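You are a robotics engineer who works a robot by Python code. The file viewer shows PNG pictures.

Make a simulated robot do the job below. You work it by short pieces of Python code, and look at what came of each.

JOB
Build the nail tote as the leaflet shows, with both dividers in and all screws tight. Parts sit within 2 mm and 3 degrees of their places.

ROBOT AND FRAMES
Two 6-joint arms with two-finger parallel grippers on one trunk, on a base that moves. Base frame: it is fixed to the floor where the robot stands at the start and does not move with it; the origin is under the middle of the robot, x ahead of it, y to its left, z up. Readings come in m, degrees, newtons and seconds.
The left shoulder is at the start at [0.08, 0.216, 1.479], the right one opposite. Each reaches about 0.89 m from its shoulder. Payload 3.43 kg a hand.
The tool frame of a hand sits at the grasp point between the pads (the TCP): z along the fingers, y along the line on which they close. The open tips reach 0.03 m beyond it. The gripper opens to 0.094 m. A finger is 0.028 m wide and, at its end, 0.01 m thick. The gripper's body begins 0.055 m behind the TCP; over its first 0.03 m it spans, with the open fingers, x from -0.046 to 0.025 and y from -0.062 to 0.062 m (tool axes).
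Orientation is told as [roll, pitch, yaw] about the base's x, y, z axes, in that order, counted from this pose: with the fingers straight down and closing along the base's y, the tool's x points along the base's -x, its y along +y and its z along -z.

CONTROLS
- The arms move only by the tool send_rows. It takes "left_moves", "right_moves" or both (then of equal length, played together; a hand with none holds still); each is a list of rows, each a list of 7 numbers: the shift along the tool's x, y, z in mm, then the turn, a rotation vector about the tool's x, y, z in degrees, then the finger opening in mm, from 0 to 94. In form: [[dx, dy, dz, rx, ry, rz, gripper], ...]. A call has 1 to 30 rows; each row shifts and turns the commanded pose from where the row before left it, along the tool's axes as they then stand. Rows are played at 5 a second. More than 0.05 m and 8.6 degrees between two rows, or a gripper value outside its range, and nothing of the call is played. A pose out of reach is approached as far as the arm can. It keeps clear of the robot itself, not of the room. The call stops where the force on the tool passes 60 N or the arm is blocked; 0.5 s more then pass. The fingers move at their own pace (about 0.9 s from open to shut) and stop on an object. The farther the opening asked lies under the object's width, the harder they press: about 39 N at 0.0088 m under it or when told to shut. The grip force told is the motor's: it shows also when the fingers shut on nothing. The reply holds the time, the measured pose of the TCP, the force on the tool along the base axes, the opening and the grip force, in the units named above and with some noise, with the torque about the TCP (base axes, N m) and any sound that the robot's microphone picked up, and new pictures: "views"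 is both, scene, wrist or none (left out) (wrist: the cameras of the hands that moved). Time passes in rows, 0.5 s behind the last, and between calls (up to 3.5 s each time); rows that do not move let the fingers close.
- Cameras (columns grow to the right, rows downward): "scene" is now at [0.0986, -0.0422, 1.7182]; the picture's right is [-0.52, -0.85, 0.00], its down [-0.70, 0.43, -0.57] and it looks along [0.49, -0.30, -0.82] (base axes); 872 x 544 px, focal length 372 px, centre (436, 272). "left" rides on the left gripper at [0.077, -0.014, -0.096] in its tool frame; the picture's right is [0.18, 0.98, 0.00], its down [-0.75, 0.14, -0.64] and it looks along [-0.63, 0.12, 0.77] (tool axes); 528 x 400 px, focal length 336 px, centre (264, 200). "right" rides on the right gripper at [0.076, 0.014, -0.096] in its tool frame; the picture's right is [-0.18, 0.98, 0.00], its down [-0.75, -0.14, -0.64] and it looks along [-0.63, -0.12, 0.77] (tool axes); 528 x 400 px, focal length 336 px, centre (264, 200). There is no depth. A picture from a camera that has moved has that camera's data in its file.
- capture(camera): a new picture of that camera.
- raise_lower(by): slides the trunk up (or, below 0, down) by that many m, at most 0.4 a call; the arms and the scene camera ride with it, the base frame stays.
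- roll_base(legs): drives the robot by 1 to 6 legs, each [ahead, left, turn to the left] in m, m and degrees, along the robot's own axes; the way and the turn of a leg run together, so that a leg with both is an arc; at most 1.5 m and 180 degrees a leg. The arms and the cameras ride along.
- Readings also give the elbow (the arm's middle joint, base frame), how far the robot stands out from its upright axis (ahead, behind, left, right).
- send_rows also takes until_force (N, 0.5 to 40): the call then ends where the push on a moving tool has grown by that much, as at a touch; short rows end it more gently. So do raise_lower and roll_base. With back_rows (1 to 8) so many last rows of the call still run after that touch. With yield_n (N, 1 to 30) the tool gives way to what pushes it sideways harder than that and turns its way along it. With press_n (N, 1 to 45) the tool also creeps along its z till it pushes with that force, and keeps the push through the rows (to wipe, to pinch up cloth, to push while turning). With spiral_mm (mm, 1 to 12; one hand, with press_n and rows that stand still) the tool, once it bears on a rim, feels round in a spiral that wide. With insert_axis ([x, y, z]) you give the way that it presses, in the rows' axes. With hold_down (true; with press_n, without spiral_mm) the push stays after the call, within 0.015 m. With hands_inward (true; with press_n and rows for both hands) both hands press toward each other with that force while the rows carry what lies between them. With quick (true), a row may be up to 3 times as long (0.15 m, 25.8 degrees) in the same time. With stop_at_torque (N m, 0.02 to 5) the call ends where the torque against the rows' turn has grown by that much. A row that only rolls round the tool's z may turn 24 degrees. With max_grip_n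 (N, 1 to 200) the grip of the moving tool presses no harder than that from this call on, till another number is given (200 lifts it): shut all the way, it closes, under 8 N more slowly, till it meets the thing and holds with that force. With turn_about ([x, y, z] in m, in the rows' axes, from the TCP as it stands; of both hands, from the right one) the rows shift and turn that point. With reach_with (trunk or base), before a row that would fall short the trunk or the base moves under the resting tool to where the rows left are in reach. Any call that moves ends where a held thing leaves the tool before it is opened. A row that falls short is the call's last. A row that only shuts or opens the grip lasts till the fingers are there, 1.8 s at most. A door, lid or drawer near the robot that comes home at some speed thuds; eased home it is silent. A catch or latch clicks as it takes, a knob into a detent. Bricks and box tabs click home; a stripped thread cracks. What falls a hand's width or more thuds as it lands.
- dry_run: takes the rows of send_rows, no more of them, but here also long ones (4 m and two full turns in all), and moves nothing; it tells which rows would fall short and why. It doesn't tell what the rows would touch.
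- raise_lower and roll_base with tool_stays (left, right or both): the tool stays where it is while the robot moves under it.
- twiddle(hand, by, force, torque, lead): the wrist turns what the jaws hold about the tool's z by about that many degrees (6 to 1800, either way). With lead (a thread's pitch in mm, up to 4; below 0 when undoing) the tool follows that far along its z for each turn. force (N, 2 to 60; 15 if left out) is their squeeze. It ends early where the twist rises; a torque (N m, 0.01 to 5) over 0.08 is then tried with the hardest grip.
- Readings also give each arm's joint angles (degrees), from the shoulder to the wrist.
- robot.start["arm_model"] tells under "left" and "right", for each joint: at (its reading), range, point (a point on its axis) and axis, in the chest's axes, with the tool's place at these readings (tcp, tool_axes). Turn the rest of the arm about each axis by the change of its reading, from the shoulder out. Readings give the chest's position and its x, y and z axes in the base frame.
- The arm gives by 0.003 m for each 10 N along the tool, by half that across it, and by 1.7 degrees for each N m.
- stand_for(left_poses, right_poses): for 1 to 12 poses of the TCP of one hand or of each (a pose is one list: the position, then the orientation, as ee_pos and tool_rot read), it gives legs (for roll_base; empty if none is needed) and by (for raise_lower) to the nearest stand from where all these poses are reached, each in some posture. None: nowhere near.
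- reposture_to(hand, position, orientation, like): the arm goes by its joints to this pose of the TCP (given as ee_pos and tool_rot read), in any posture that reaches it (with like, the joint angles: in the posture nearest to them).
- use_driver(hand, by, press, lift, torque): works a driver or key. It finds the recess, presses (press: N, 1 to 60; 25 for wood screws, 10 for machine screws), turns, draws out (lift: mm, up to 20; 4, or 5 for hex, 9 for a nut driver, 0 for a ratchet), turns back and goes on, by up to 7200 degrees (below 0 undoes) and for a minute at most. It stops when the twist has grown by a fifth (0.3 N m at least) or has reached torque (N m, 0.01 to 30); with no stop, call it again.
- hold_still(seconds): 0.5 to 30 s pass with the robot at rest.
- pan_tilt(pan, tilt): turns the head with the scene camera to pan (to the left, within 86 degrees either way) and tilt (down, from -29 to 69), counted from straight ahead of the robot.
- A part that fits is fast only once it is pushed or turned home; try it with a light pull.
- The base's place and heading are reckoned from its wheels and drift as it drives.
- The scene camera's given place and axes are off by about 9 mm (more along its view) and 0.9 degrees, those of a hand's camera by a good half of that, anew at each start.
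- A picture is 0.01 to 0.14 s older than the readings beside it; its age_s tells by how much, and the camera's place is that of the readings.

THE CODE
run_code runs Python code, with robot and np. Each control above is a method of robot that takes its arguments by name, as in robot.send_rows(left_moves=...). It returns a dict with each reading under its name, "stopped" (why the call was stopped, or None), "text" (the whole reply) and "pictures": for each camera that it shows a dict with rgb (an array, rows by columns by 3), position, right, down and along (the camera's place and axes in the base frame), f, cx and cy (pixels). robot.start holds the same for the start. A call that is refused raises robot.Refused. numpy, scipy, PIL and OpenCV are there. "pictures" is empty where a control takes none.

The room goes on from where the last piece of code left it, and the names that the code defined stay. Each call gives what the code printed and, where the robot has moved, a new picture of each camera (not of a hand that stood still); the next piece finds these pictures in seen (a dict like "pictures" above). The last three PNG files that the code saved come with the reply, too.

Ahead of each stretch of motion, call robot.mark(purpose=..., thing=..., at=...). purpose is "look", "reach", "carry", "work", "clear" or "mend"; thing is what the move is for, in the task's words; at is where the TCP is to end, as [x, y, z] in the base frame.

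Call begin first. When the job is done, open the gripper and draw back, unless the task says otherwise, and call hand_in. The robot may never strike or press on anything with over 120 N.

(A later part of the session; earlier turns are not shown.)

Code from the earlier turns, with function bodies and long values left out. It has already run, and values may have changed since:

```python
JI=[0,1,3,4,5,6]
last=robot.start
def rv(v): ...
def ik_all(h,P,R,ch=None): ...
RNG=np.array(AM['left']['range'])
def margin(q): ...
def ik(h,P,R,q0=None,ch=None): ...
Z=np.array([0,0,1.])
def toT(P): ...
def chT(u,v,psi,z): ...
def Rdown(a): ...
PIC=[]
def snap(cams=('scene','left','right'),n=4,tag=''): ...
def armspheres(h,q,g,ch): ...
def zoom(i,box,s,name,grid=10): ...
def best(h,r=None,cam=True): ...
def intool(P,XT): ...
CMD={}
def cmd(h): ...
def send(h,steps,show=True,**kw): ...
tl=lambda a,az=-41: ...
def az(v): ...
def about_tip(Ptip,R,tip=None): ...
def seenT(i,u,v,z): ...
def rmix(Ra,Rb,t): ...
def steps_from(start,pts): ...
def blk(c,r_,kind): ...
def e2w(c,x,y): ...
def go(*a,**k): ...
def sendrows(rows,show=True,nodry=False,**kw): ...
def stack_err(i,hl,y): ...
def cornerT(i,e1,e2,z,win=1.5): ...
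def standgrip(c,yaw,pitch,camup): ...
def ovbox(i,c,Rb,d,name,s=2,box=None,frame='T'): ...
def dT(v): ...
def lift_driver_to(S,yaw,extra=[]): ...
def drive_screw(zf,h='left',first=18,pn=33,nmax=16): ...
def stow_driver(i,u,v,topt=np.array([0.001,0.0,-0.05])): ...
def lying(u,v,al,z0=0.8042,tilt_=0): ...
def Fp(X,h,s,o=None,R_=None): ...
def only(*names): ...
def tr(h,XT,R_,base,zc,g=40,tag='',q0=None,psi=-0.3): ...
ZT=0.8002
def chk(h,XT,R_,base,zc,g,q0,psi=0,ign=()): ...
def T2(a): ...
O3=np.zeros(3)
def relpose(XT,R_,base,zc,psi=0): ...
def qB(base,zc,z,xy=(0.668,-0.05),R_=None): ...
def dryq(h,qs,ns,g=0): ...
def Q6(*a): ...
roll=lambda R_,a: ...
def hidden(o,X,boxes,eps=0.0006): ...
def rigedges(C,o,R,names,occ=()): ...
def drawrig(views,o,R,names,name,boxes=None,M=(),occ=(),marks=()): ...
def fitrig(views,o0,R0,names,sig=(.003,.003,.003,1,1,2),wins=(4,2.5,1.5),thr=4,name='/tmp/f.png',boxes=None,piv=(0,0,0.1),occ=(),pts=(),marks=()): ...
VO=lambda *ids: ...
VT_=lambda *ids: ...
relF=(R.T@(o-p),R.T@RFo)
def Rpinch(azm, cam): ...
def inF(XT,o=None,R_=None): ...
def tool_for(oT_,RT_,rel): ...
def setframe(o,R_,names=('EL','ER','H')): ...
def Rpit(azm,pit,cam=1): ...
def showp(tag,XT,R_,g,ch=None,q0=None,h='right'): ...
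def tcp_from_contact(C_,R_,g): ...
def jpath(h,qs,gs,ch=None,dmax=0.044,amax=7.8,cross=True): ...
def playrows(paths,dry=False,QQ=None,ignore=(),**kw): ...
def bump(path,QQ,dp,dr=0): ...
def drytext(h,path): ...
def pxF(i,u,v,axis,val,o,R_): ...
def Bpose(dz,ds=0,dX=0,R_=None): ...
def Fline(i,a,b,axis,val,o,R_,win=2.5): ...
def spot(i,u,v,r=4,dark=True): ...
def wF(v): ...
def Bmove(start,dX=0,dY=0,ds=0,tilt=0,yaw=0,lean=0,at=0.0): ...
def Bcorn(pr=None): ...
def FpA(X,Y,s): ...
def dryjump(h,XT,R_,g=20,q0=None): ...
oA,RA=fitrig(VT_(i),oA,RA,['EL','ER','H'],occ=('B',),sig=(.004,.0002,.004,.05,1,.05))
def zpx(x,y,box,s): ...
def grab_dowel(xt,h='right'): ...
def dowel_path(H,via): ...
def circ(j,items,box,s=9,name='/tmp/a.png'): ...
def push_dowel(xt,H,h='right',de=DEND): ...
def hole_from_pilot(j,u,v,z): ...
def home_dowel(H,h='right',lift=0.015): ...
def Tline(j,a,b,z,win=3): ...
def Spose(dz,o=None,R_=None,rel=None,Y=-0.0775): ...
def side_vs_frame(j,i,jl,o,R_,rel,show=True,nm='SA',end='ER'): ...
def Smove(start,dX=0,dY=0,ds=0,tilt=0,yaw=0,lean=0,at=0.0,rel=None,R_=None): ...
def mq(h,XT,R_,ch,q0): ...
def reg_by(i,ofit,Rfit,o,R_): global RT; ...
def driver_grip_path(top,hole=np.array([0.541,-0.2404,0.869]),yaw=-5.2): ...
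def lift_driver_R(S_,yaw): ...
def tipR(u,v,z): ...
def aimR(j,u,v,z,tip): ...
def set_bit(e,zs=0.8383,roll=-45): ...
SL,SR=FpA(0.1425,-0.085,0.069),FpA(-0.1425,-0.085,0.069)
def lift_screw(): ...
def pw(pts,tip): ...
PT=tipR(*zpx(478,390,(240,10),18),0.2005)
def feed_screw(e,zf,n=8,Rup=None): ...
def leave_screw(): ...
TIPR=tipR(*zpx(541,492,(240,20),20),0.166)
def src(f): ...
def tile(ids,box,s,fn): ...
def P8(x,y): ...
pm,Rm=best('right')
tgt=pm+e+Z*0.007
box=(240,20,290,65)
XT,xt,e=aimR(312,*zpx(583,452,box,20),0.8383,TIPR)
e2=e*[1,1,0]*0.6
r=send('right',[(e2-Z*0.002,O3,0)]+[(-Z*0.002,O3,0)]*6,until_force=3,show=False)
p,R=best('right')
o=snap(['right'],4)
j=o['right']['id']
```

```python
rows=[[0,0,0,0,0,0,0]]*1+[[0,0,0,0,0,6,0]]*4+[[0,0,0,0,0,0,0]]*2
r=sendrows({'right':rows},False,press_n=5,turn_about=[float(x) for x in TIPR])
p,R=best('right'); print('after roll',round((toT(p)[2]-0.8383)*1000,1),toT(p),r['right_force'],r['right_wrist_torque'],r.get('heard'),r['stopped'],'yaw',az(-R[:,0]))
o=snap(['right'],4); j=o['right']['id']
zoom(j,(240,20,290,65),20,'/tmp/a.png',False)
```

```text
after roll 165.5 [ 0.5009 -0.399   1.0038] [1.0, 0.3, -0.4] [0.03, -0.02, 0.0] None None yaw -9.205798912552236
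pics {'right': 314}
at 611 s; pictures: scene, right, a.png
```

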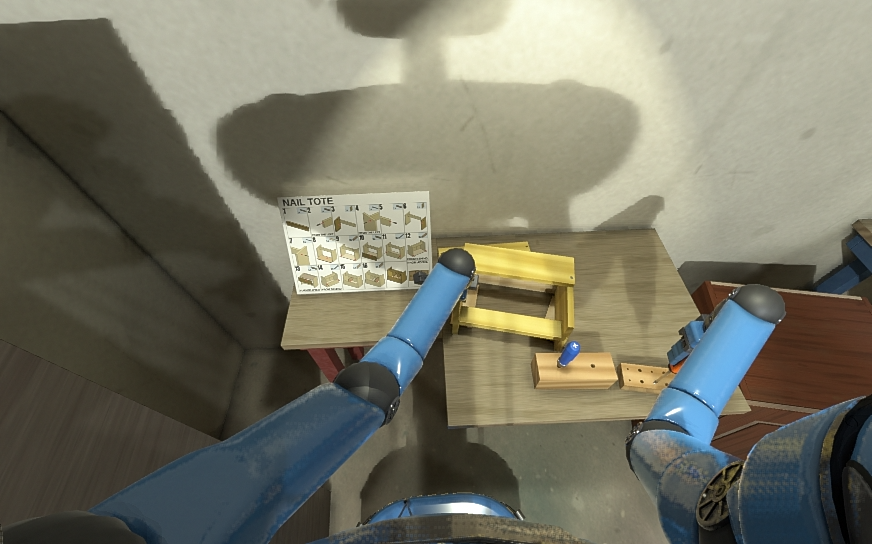

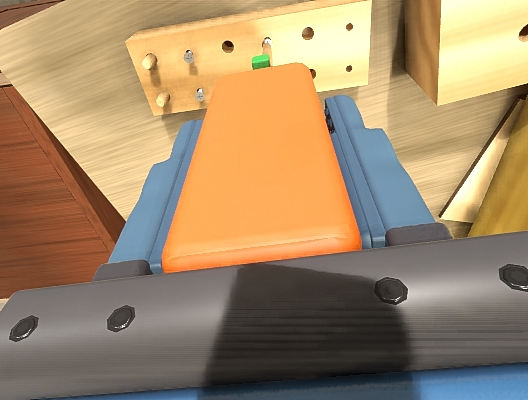

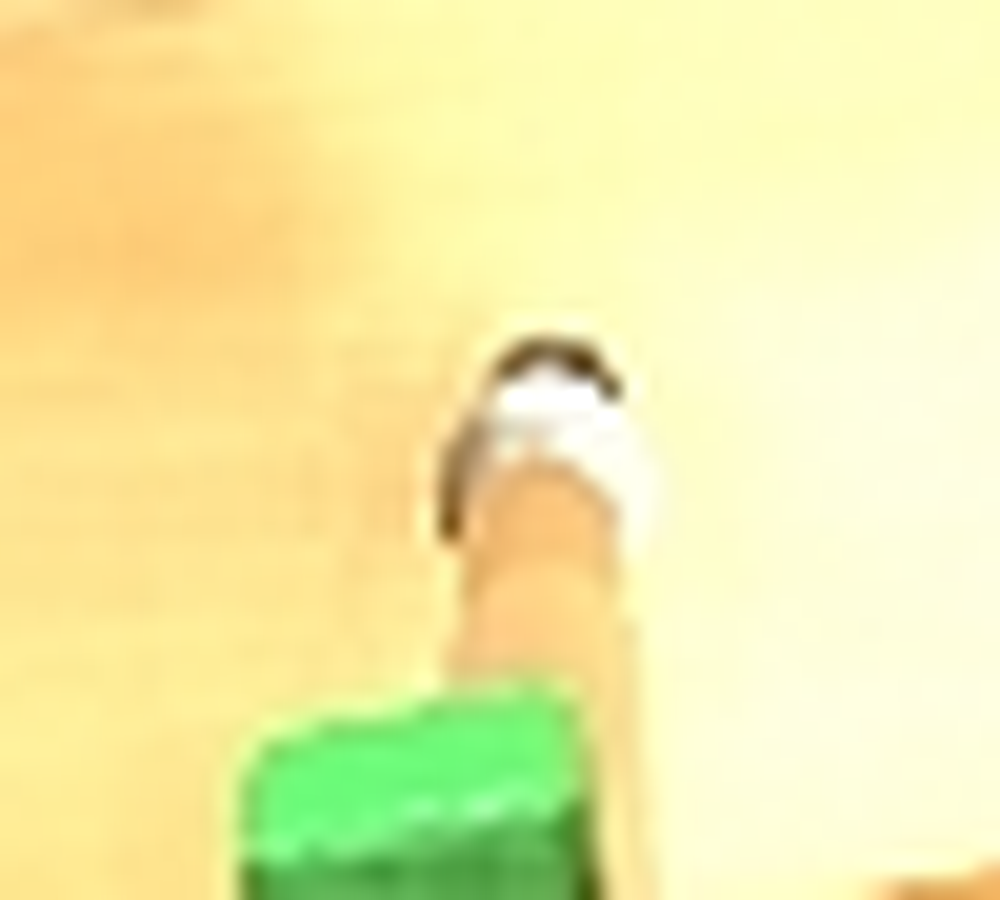

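```python
p,R=best('right'); pc,Rc=cmd('right'); print((pc-p)*1000)
robot.mark(purpose='carry',thing='screw',at=list(map(float,p+Z*0.044)))
r=send('right',[(Z*0.003+R[:,0]*0.0007,O3,0),(Z*0.004,O3,0),(Z*0.007,O3,0),(Z*0.010,O3,0),(Z*0.011,O3,0),(Z*0.009,O3,0)],show=False); CMD.pop('right',None); print(r['right_force'],toT(best('right')[0]))
o=snap(['right'],4); j=o['right']['id']
zoom(j,(240,10,290,65),18,'/tmp/a.png',False)
```

```text
[0. 0. 0.]
[-0.3, -0.6, -3.7] [ 0.4999 -0.3989  1.0445]
pics {'right': 315}
at 613 s; pictures: scene, right, a.png
```

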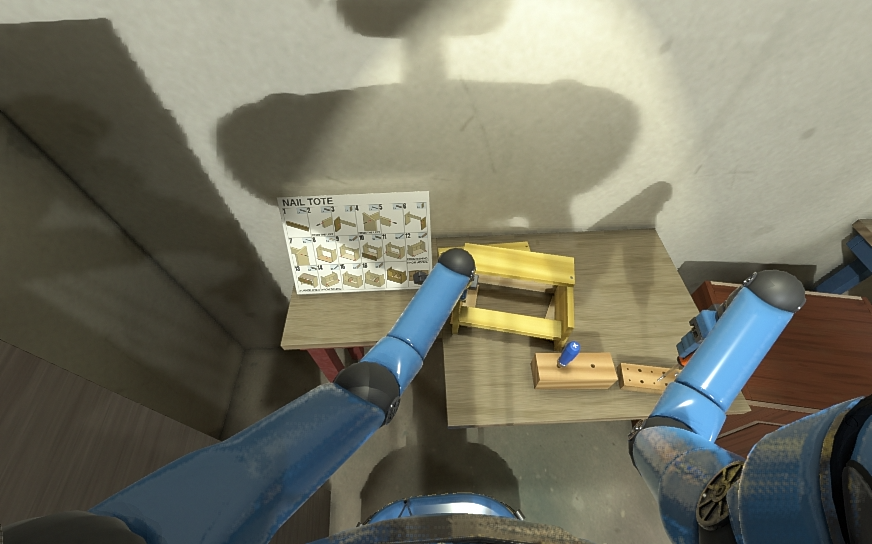

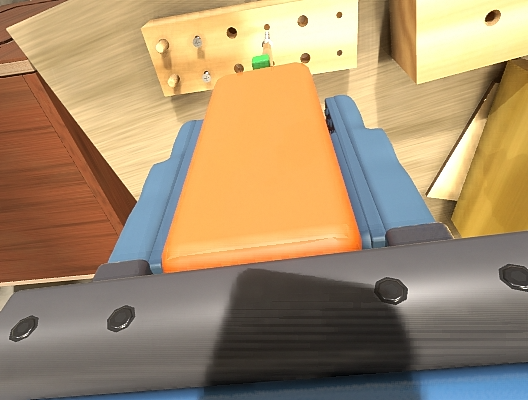

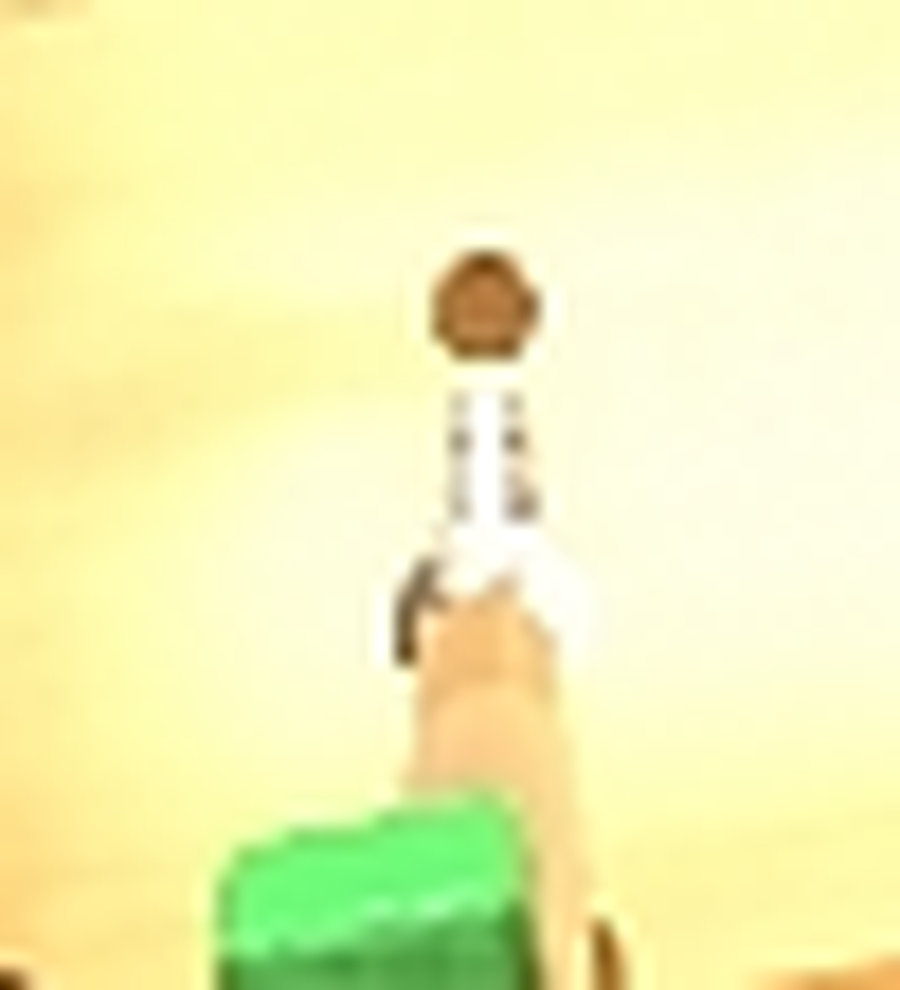

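```python
W=pw([((0.53,-0.398,0.858),tl(1,-40)@Rdown(-8)),((0.62,-0.385,0.895),tl(4,-38)@Rdown(-6)),((0.735,-0.32,0.965),tl(6,-26)@Rdown(-3)),((0.795,-0.19,0.988),tl(2,-15)@Rdown(0)),((0.8174,0.02,0.982),Rdown(4)),((SL[0],SL[1],SL[2]+0.008),Rdown(5))],PT)
p=go(right=W,dry=True,speed=0.7,blend=0.5)
robot.mark(purpose='carry',thing='screw',at=list(map(float,W[-1][0])))
r=go(right=W,speed=0.7,blend=0.5,tail=1)
o=snap(['right'],4); j=o['right']['id']
zoom(j,(240,10,290,65),18,'/tmp/a.png',False)
```

```text
right rows 21 min margin 4.2 max step 4.1 end [  -9.   59.    0.   42.    0. -101.    5.]
every row is in reach
right rows 21 min margin 4.2 max step 4.1 end [  -9.   59.    0.   42.    0. -101.    5.]
t 617.6 stopped: None
  left [0.7278, -0.0848, 0.9764] [22.6, 0.1, -117.5] F [-0.3, 2.4, 14.5]  T [0.0, -0.04, 0.01] w 0.0 gf 30.4
  right [0.8097, -0.1239, 1.1688] [0.0, 0.0, -8.6] F [-0.7, -0.2, -3.5]  T [-0.02, 0.03, 0.0] w 0.0459 gf 38.9
  > stops so far: 2, the hardest at 89 N
   right T [0.8181 0.0617 1.1689] err mm [-0.4  1.9 -0.8] deg 0.05
pics {'right': 316}
at 618 s; pictures: scene, right, a.png
```

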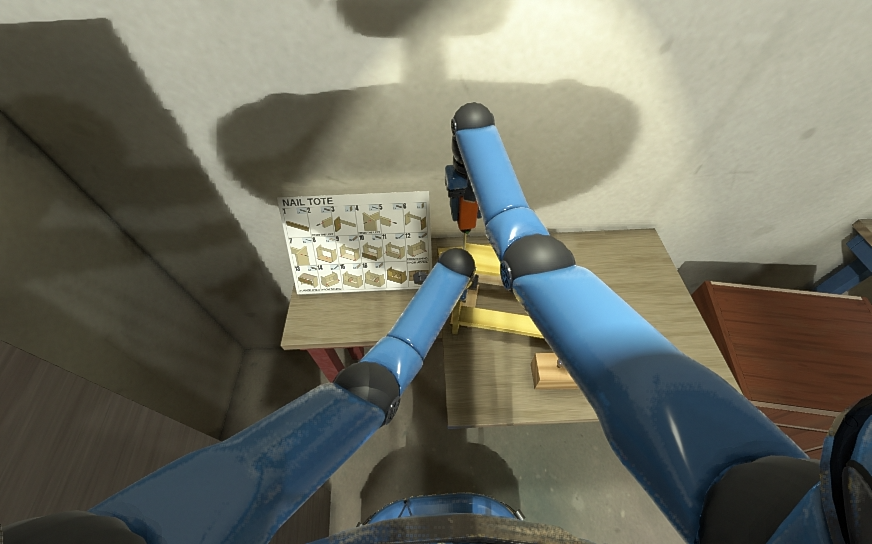

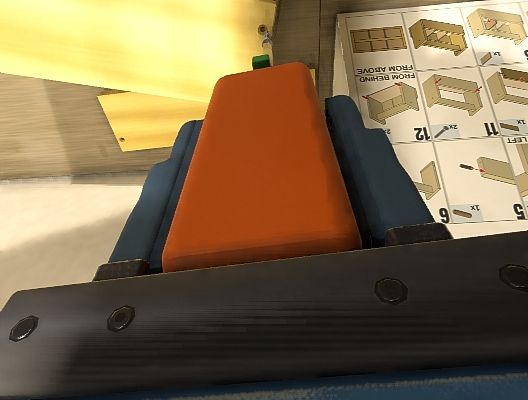

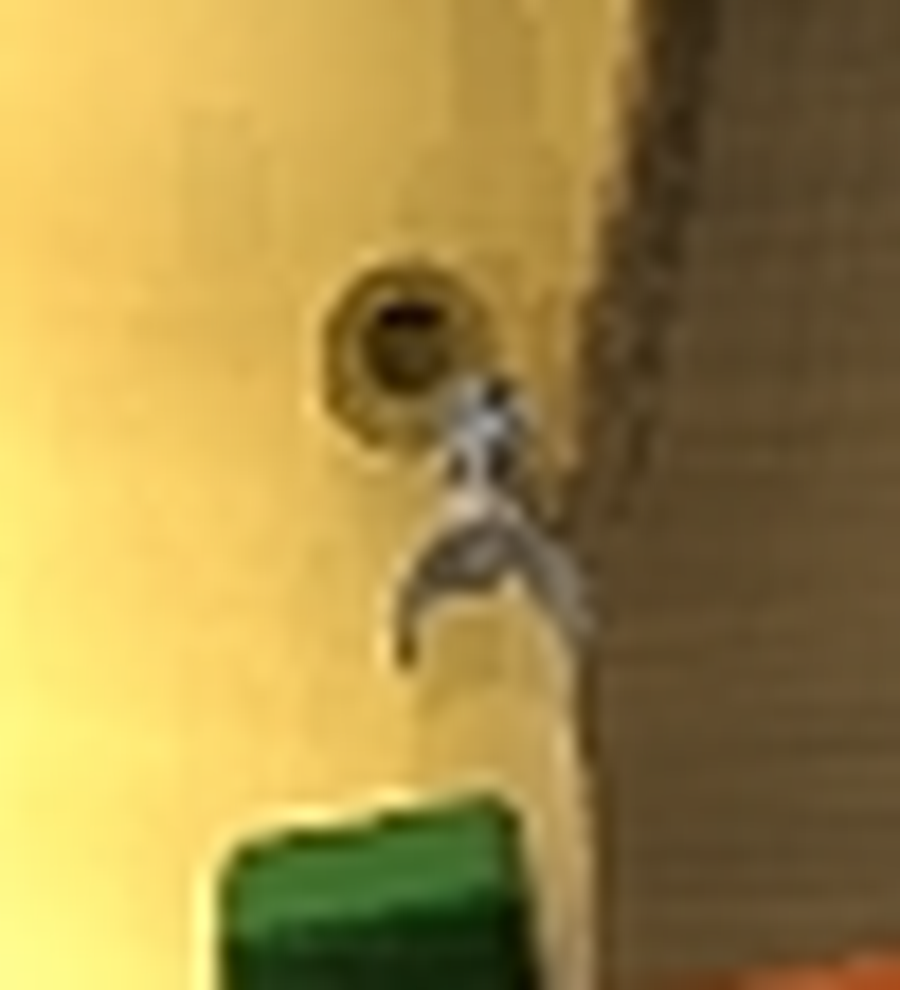

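```python
box=(240,10,290,65)
print(tipR(*zpx(478,390,box,18),0.2005),tipR(*zpx(485,392,box,18),0.2005))
PT=tipR(*zpx(484,392,box,18),0.2005)
XT,xt,e=aimR(316,*zpx(408,355,box,18),SL[2],PT)
r=send('right',[(e*[0.85,0.85,0]*0.6-Z*0.002,O3,0),(e*[0.85,0.85,0]*0.4-Z*0.002,O3,0),(O3,O3,0)],show=False)
o=snap(['right'],4); j=o['right']['id']; print(toT(best('right')[0]))
zoom(j,box,18,'/tmp/a.png',False)
```

```text
[ 0.0017 -0.0015  0.2005] [ 0.0015 -0.0012  0.2005]
target [0.8172 0.0578 0.9612] in tool [  1.9  -4.8 208.3] error [-0.9 -3.4 -7.8]
pics {'right': 317}
[0.8176 0.0576 1.1651]
at 618 s; pictures: scene, right, a.png
```

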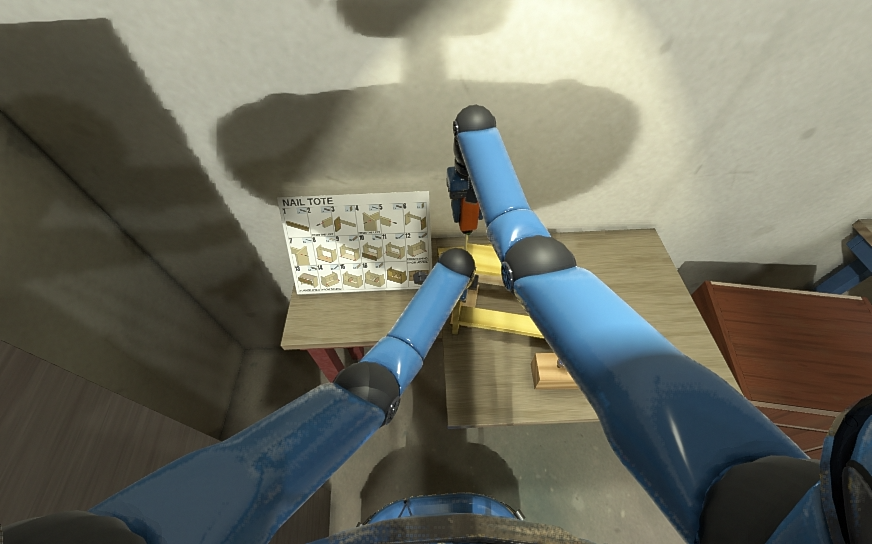

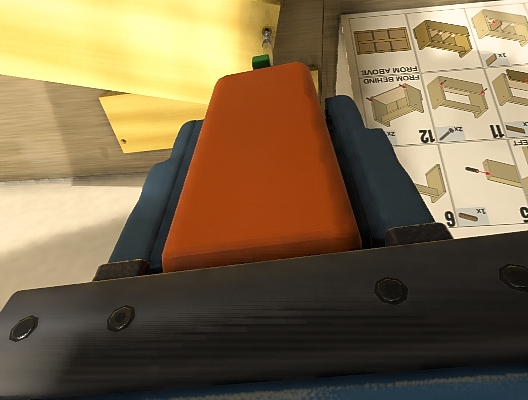

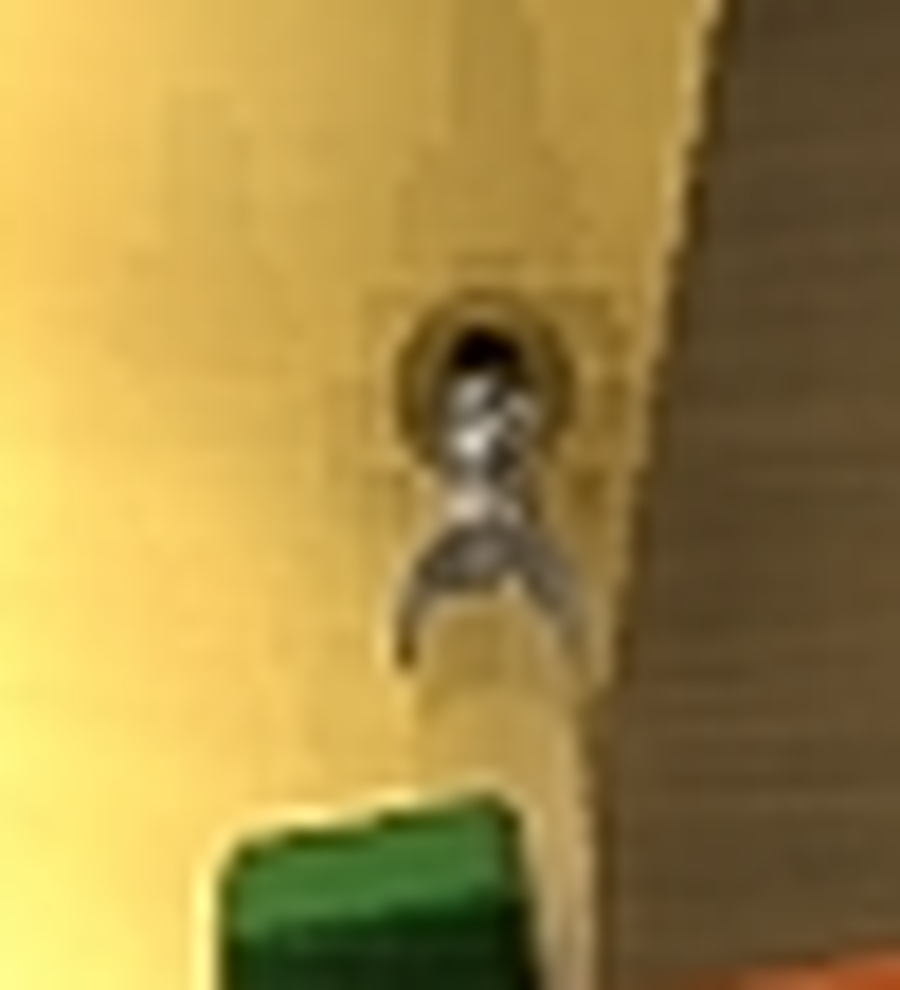

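```python
XT,xt,e=aimR(317,*zpx(485,380,box,18),SL[2],PT)
r=feed_screw(e*0.7,SL[2],n=10)
o=snap(['right'],4); j=o['right']['id']; print(toT(best('right')[0]), r['left_force'])
zoom(j,box,18,'/tmp/a.png',False)
```

```text
target [0.8162 0.0559 0.9612] in tool [  1.   -1.3 204.7] error [ 0.5 -0.1 -4.2]
stopped True above 180.7 lean [ 0.09 -0.05  0.  ] [-0.2, 0.3, -2.4] [-0.05, -0.01, -0.02]
pics {'right': 318}
[0.8186 0.059  1.1418] [0.4, 0.3, 13.9]
at 621 s; pictures: scene, right, a.png
```

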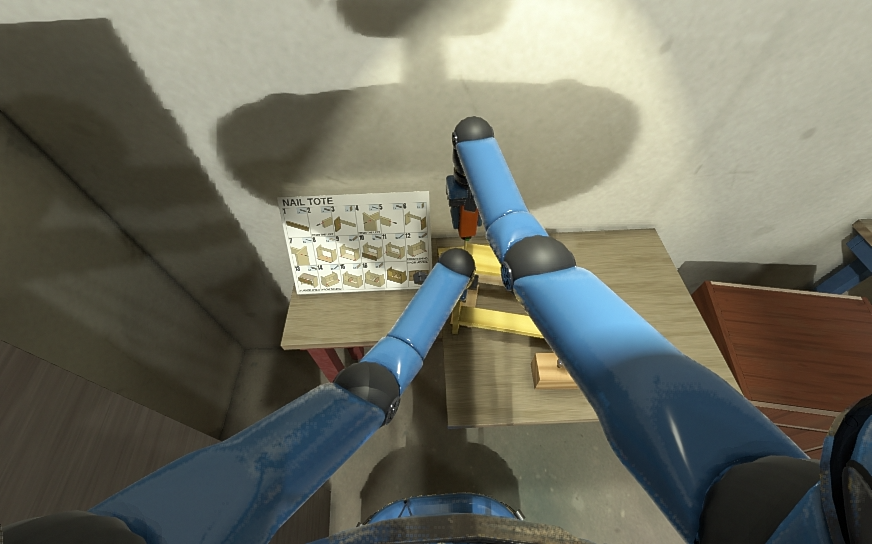

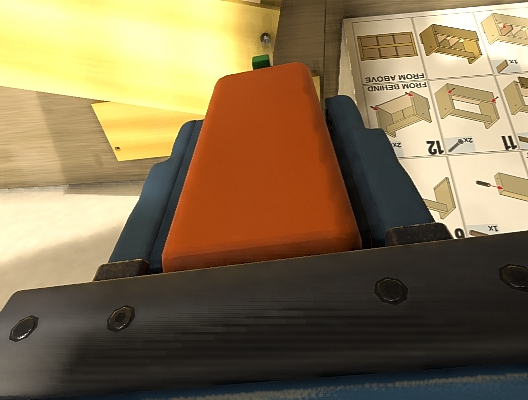

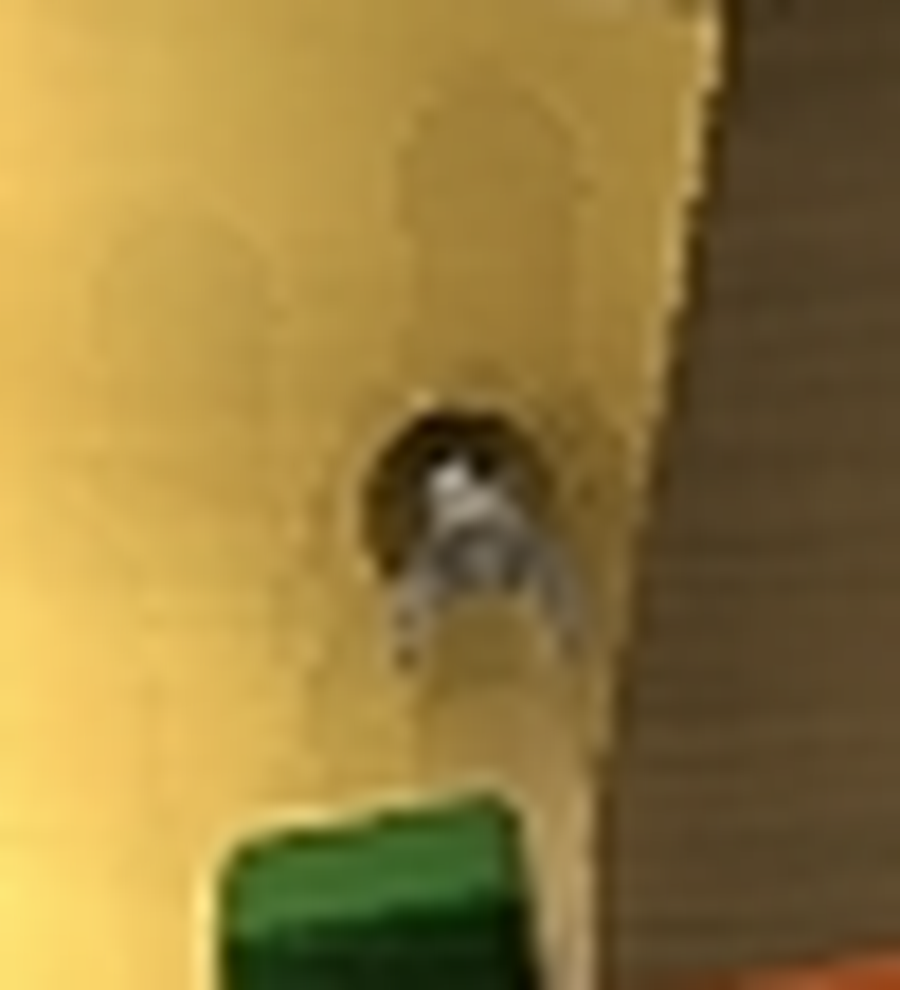

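```python
p,R=best('right')
r=send('right',[(-R[:,1]*0.0008,O3,0)],show=False)
r=drive_screw(SL[2],h='right')
print(r['left_force'])
o=snap(['right','left','scene'],4); j=o['right']['id']
zoom(j,box,18,'/tmp/a.png',False)
```

```text
625.9 above 167.7 [-1.6, -0.5, 25.3] [-0.22, 0.43, 0.42] None None
627.1 above 163.4 [-2.5, -1.2, 26.8] [-0.19, 0.41, 0.51] None None
628.5 above 162.5 [-1.9, -1.6, 29.5] [-0.26, 0.5, 0.72] click None
[5.4, -1.7, 12.8]
pics {'right': 319, 'left': 320, 'scene': 321}
at 629 s; pictures: scene, right, a.png
```

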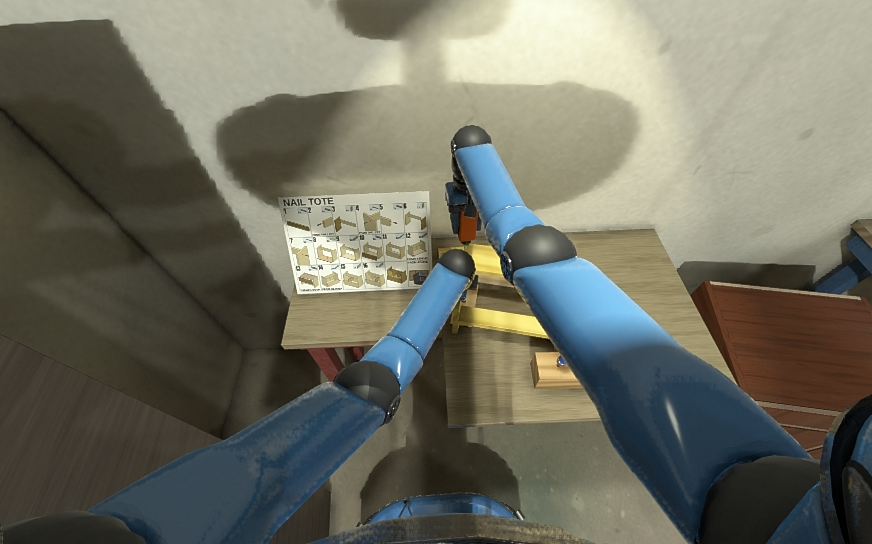

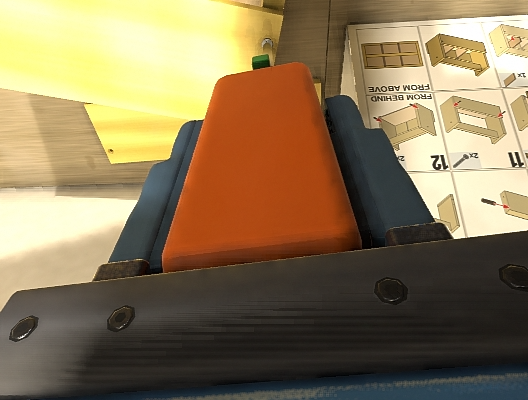

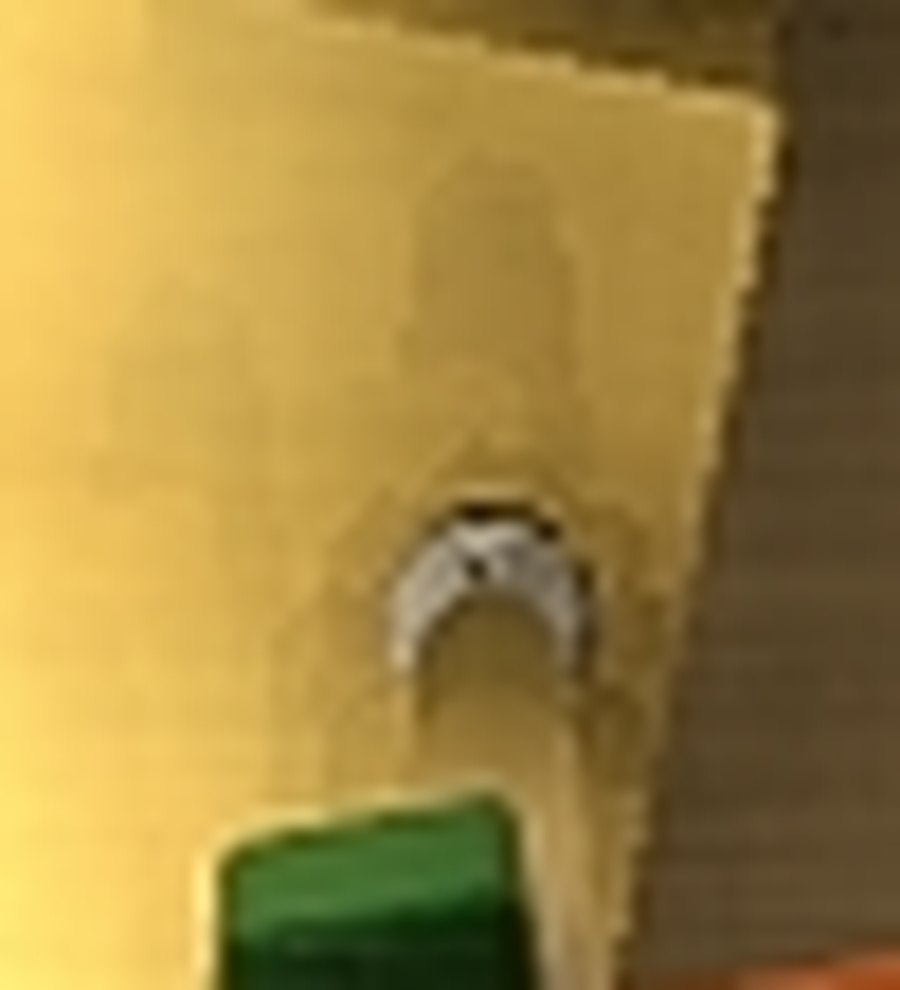

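```python
robot.mark(purpose='clear',thing='screw',at=list(map(float,best('right')[0]+Z*0.022)))
r=leave_screw()
o=snap(['right'],4); j=o['right']['id']; zoom(j,box,14,'/tmp/a.png',False)
HS=np.array([0.541,-0.2404,0.869])
def stow_way(first):
    return pw(first+[((0.66,-0.30,0.955),tl(9,-28)@Rdown(-5)),((0.585,-0.275,0.905),tl(8,-28)@Rdown(-5)),((HS[0],HS[1],HS[2]+0.012),tl(5,-28)@Rdown(-5))],TIPR)
W=stow_way([((0.80,-0.06,1.0),Rdown(2)),((0.755,-0.23,0.995),tl(5,-20)@Rdown(-3))])
p=go(right=W,dry=True,speed=0.8,blend=0.6)
print([np.round(toT(P_+R_@TIPR),3).tolist() for P_,R_,g in p['right']])
```

```text
[-0.2, 0.1, -3.9] [0.8168 0.0572 1.1443]
pics {'right': 322}
right rows 16 min margin 2.6 max step 6.4 end [  28.    6.    0.  110.   -0. -111.  -22.]
every row is in reach
[[0.812, 0.036, 0.982], [0.808, -0.0, 0.989], [0.803, -0.037, 0.996], [0.796, -0.073, 0.999], [0.787, -0.11, 0.998], [0.777, -0.146, 0.997], [0.768, -0.182, 0.996], [0.757, -0.218, 0.995], [0.734, -0.245, 0.986], [0.707, -0.265, 0.975], [0.679, -0.286, 0.963], [0.648, -0.295, 0.947], [0.617, -0.286, 0.927], [0.586, -0.273, 0.907], [0.555, -0.251, 0.889], [0.541, -0.24, 0.881]]
at 630 s; pictures: scene, right, a.png
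```

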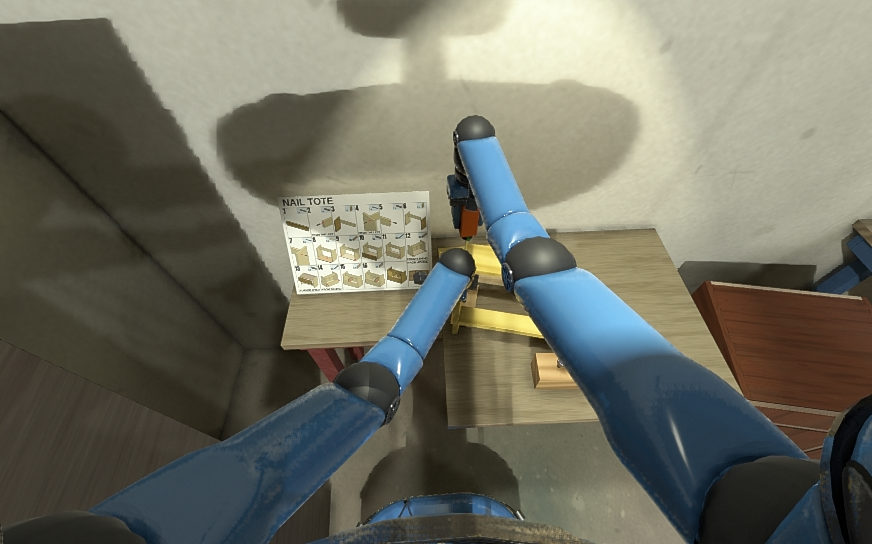

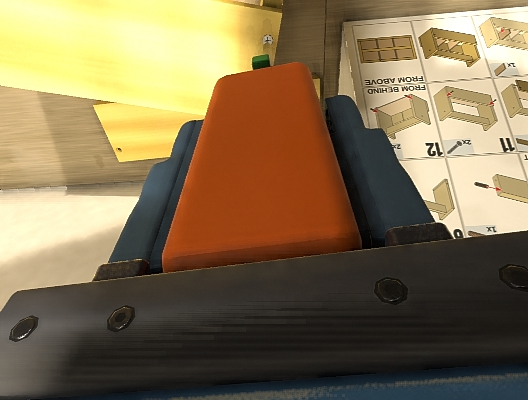

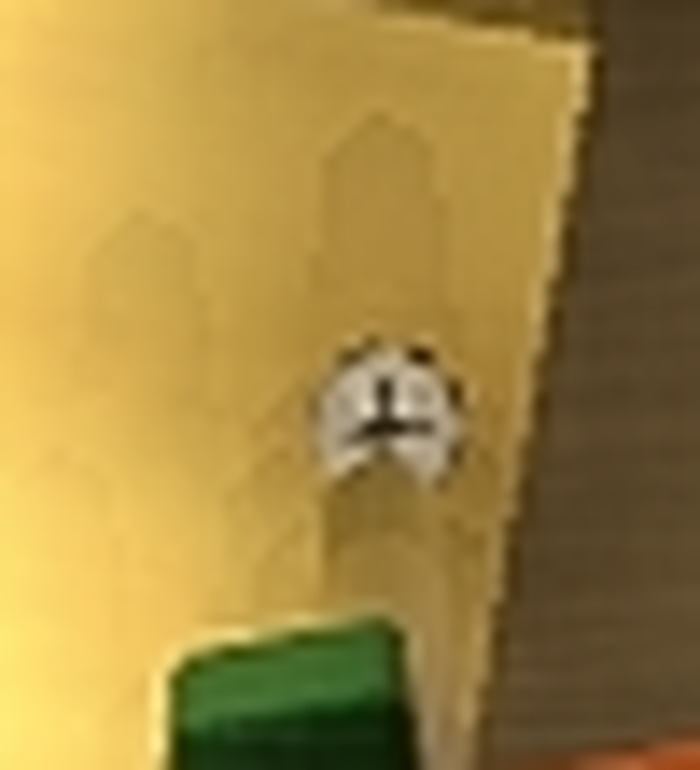

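```python
robot.mark(purpose='carry',thing='electric screwdriver',at=list(map(float,W[-1][0])))
r=go(right=W,speed=0.8,blend=0.6,tail=1)
o=snap(['right'],4); j=o['right']['id']; zoom(j,(230,5,300,70),14,'/tmp/a.png',False)
```

```text
right rows 16 min margin 2.6 max step 6.4 end [  28.    6.    0.  110.   -0. -111.  -22.]
t 633.5 stopped: None
  left [0.7274, -0.0846, 0.9771] [22.5, 0.0, -117.5] F [-0.7, 2.1, 14.4]  T [0.05, 0.01, -0.02] w 0.0 gf 30.9
  right [0.4624, -0.3386, 1.0438] [-2.0, -4.6, -18.2] F [0.0, -0.6, -2.0]  T [0.01, -0.03, -0.02] w 0.0459 gf 38.8
  > stops so far: 2, the hardest at 89 N
   right T [ 0.5303 -0.2306  1.0436] err mm [ 1.3  1.7 -2.8] deg 0.22
pics {'right': 323}
at 633 s; pictures: scene, right, a.png
```

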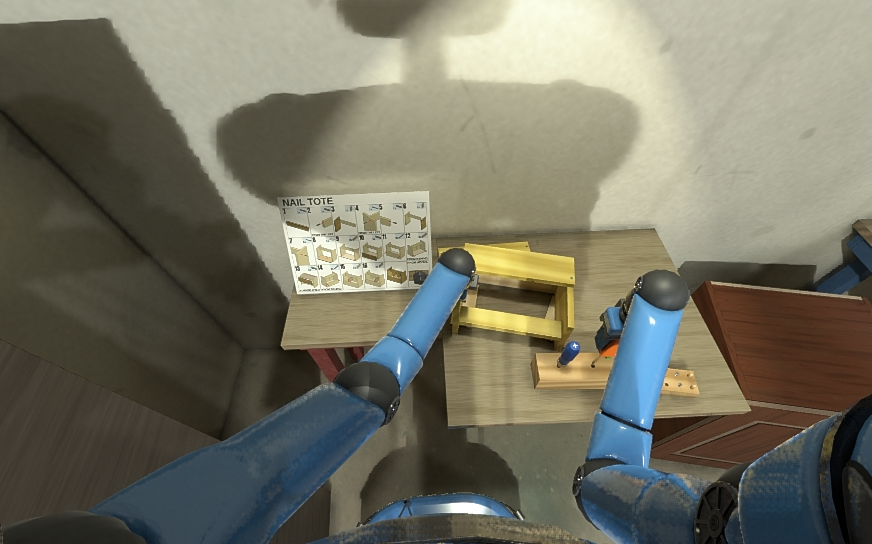

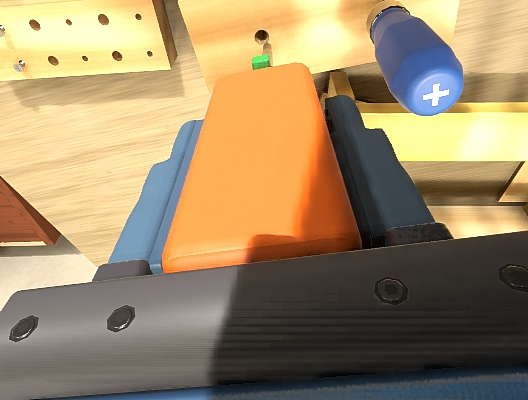

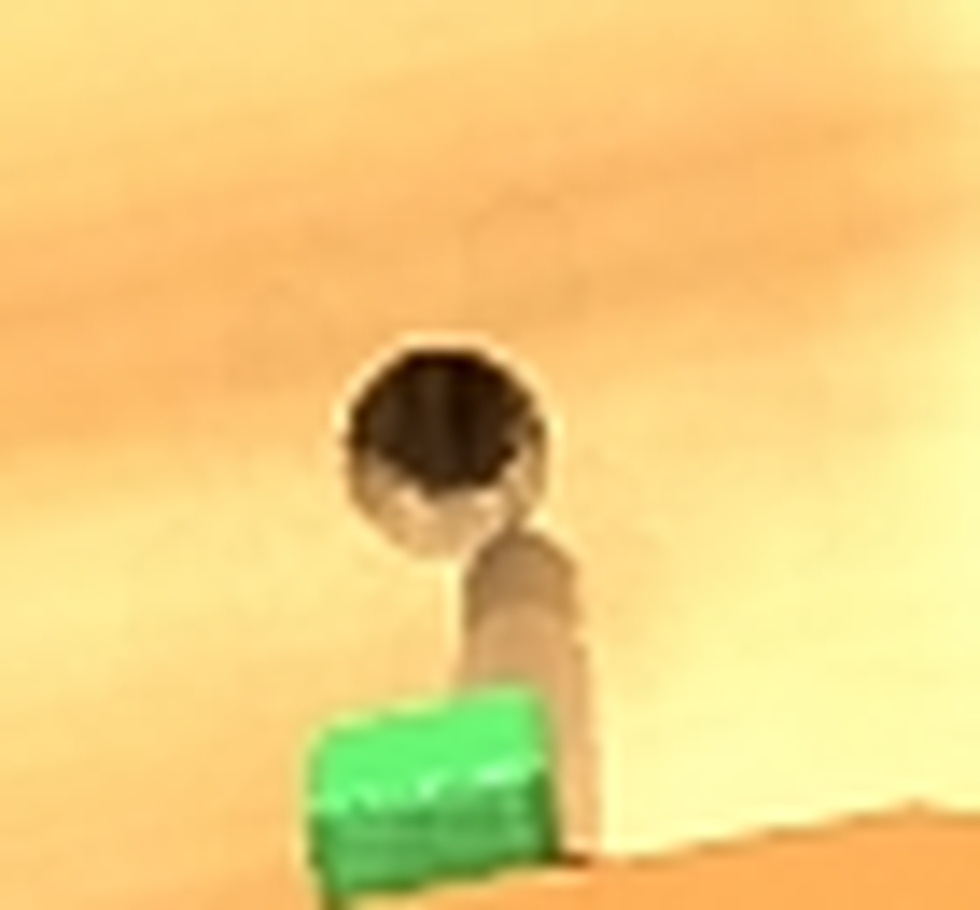

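```python
XT,xt,e=aimR(323,*zpx(446,450,(230,5,300,70),14),0.869,TIPR)
def stow_R(e,k=0.85):
    pm,Rm=best('right'); pc,Rc=cmd('right'); Rup=Rdown(-5)
    tipc=pc+Rc@TIPR+np.array([e[0],e[1],0])*k; zt=toT(pm+Rm@TIPR)[2]; pts=[]
    for z,a in ((zt-0.002,0.0),(0.872,0.1),(0.862,0.35),(0.85,0.7),(0.835,1),(0.82,1),(0.81,1),(0.802,1)):
        R_=rmix(Rc,Rup,a); pts.append((about_tip(tipc+Z*(z-zt),R_,TIPR),R_,0))
    print([None if q is None else round(margin(q),1) for q in [ik('right',P_,R_,np.array(last['right_joint angles'])) for P_,R_,g in pts]])
    robot.mark(purpose='carry',thing='electric screwdriver',at=list(map(float,pts[-1][0])))
    r=send('right',steps_from((pc,Rc),pts),until_force=4)
    p,R=best('right'); t=toT(p+R@TIPR); print('tip',t); return t
t=stow_R(e)
```

```text
target [ 0.5378 -0.2422  0.869 ] in tool [  4.8  -4.4 174. ] error [-4.  -2.4 -8.2]
[np.float64(4.4), np.float64(4.7), np.float64(5.5), np.float64(6.2), np.float64(7.7), np.float64(10.3), np.float64(12.1), np.float64(13.5)]
t 637.5 stopped: stopped in row 8 (right hand): the force on the tool changed by as much as was asked; the commanded pose now lies on the row's line, as far along as the tool got
  left [0.7275, -0.0846, 0.9771] [22.6, 0.0, -117.7] F [0.2, 1.3, 13.5]  T [0.0, 0.01, -0.01] w 0.0 gf 30.4
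  right [0.4696, -0.3531, 0.9716] [-0.2, -0.4, -18.5] F [0.4, 0.0, -2.3]  T [-0.03, -0.11, -0.01] w 0.0459 gf 38.8
  > stops so far: 2, the hardest at 89 N
  > stopped in row 8 (right hand): the force on the tool changed by as much as was asked; the commanded pose now lies on the row's line, as far along as the tool got
tip [ 0.5402 -0.2429  0.8058]
at 638 s; pictures: scene, right
```

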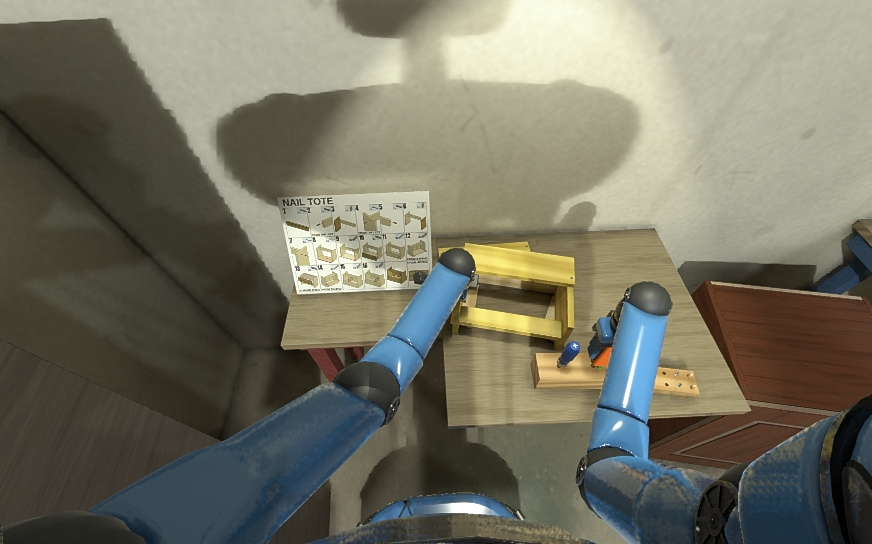

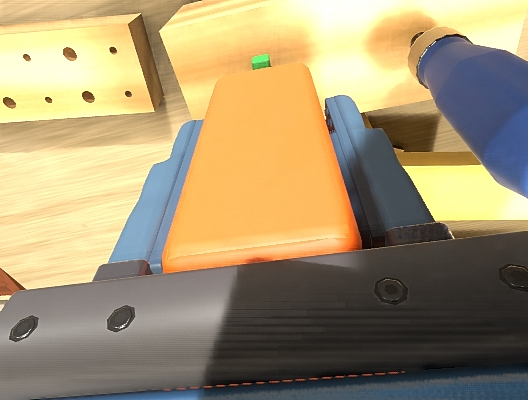

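```python
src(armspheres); print(last['stands out'], last['trunk travel left (down, up)'], JI, RNG)
R0F=np.array([[0,0,-1.],[1,0,0],[0,-1,0]])
def RFt(a,th): return rv([0,0,a])@rv([0,th,0])@R0F
def relG1(cs,sg=0.187,Xg=0.0):   # cs=+1: tool x along frame X
    Rt_=np.column_stack([[cs,0,0],[0,-cs,0],[0,0,-1.]]); return (Rt_.T@(-np.array([Xg,0,sg])),Rt_.T)
print(relG1(1), relF)
def keyA(u,v,a,th,h):   # pivot (0,0.07,0) at (u,v,ZT+h)
    R_=RFt(a,th); return np.array([u,v,ZT+h])-R_@[0,0.07,0],R_
def keyB(u,v,a,th,h):   # pivot (0,-0.085,0)
    R_=RFt(a,th); return np.array([u,v,ZT+h])-R_@[0,-0.085,0],R_
def keyC(u,v,a,h): return np.array([u,v,ZT+h]),RFt(a,90)
def turnover(sg,oB=(0.833,-0.0925),aB=-13,hB=0.006):
    f=np.array([0.97,-0.2436]); p0=oA[:2]
    K=[keyA(*p0,-14.1,0,0.006),keyA(*(p0-f*0.003),-13,15,0.003),keyA(*(p0-f*0.007),-11.5,30,0.002),keyA(*(p0-f*0.007),-11.5,45,0.002),keyA(*(p0-f*0.007),-11.5,60,0.003),keyA(*(p0-f*0.012),-11.5,70,0.009),keyA(*(p0-f*0.035),-11.5,80,0.022),keyA(*(p0-f*0.075),-11.5+sg*5,88,0.034)]
    a1=aB+sg*180
    for t in np.linspace(0.12,0.94,8): K.append(keyC(0.81,-0.075,-11.5+(a1+11.5)*t,0.04))
    for th,du,h in ((95,-0.09,0.036),(105,-0.055,0.028),(120,-0.012,0.016),(135,0,0.009),(150,0,0.007),(165,0,0.006),(180,0,0.006)): K.append(keyB(oB[0]+du*0.97,oB[1]-du*0.2436,a1,th,h+hB-0.006))
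    return K
def dens(K,n=3):
    out=[K[0]]
    for (o0,R0_),(o1,R1_) in zip(K[:-1],K[1:]):
        for t in np.linspace(0,1,n+1)[1:]: out.append((o0+(o1-o0)*t,rmix(R0_,R1_,t)))
    return out
res=[]
for h in ('left','right'):
  for cs in (1,-1):
    for sg in (1,-1):
      TP=[tool_for(o_,R_,relG1(cs)) for o_,R_ in dens(turnover(sg),2)]
      for bu in (0.15,0.2,0.245):
        for bv in (-0.1,0.02,0.1,0.17):
          for z in (1.33,1.40,1.48):
            ch=chT(bu,bv,0,z)
            for q in ik_all(h,*TP[0],ch):
                q0=q; mm=margin(q); mj=0; ok=True; m6=abs(q[5])
                for P_,R_ in TP[1:]:
                    q1=ik(h,P_,R_,q,ch)
                    if q1 is None: ok=False;break
                    mm=min(mm,margin(q1)); mj=max(mj,np.abs(q1-q).max()); m6=min(m6,abs(q1[5])); q=q1
                if ok and mm>3 and mj<40: res.append((h,cs,sg,bu,bv,z,round(mm),round(mj),round(m6),q0.round(0)[JI].astype(int).tolist(),q.round(0)[JI].astype(int).tolist()))
for x in res: print(x)
```

```text
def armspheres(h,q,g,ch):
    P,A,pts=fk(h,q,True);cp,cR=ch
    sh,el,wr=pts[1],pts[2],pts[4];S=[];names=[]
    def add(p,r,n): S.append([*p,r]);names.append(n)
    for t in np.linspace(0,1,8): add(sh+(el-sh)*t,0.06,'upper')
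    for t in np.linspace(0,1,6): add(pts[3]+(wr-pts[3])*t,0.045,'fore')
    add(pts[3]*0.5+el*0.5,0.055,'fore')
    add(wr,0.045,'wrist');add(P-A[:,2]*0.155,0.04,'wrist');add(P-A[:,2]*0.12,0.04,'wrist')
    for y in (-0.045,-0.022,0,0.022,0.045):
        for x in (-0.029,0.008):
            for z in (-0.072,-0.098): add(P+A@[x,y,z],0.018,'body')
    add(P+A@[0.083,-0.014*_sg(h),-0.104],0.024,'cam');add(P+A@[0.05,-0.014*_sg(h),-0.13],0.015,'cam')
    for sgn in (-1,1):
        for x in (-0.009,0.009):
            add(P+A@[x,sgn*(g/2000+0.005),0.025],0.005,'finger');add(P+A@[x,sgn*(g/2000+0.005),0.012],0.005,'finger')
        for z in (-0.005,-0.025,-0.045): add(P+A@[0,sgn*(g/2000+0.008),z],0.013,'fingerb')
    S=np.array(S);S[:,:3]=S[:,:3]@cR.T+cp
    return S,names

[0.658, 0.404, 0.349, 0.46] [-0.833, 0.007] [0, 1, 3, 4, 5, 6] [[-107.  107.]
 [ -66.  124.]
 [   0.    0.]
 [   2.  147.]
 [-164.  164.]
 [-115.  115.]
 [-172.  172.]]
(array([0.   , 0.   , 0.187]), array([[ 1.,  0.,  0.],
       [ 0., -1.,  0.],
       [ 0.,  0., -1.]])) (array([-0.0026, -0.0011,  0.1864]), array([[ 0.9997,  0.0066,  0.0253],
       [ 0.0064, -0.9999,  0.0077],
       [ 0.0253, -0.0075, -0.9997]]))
at 638 s; pictures: none, as the robot has not moved
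```

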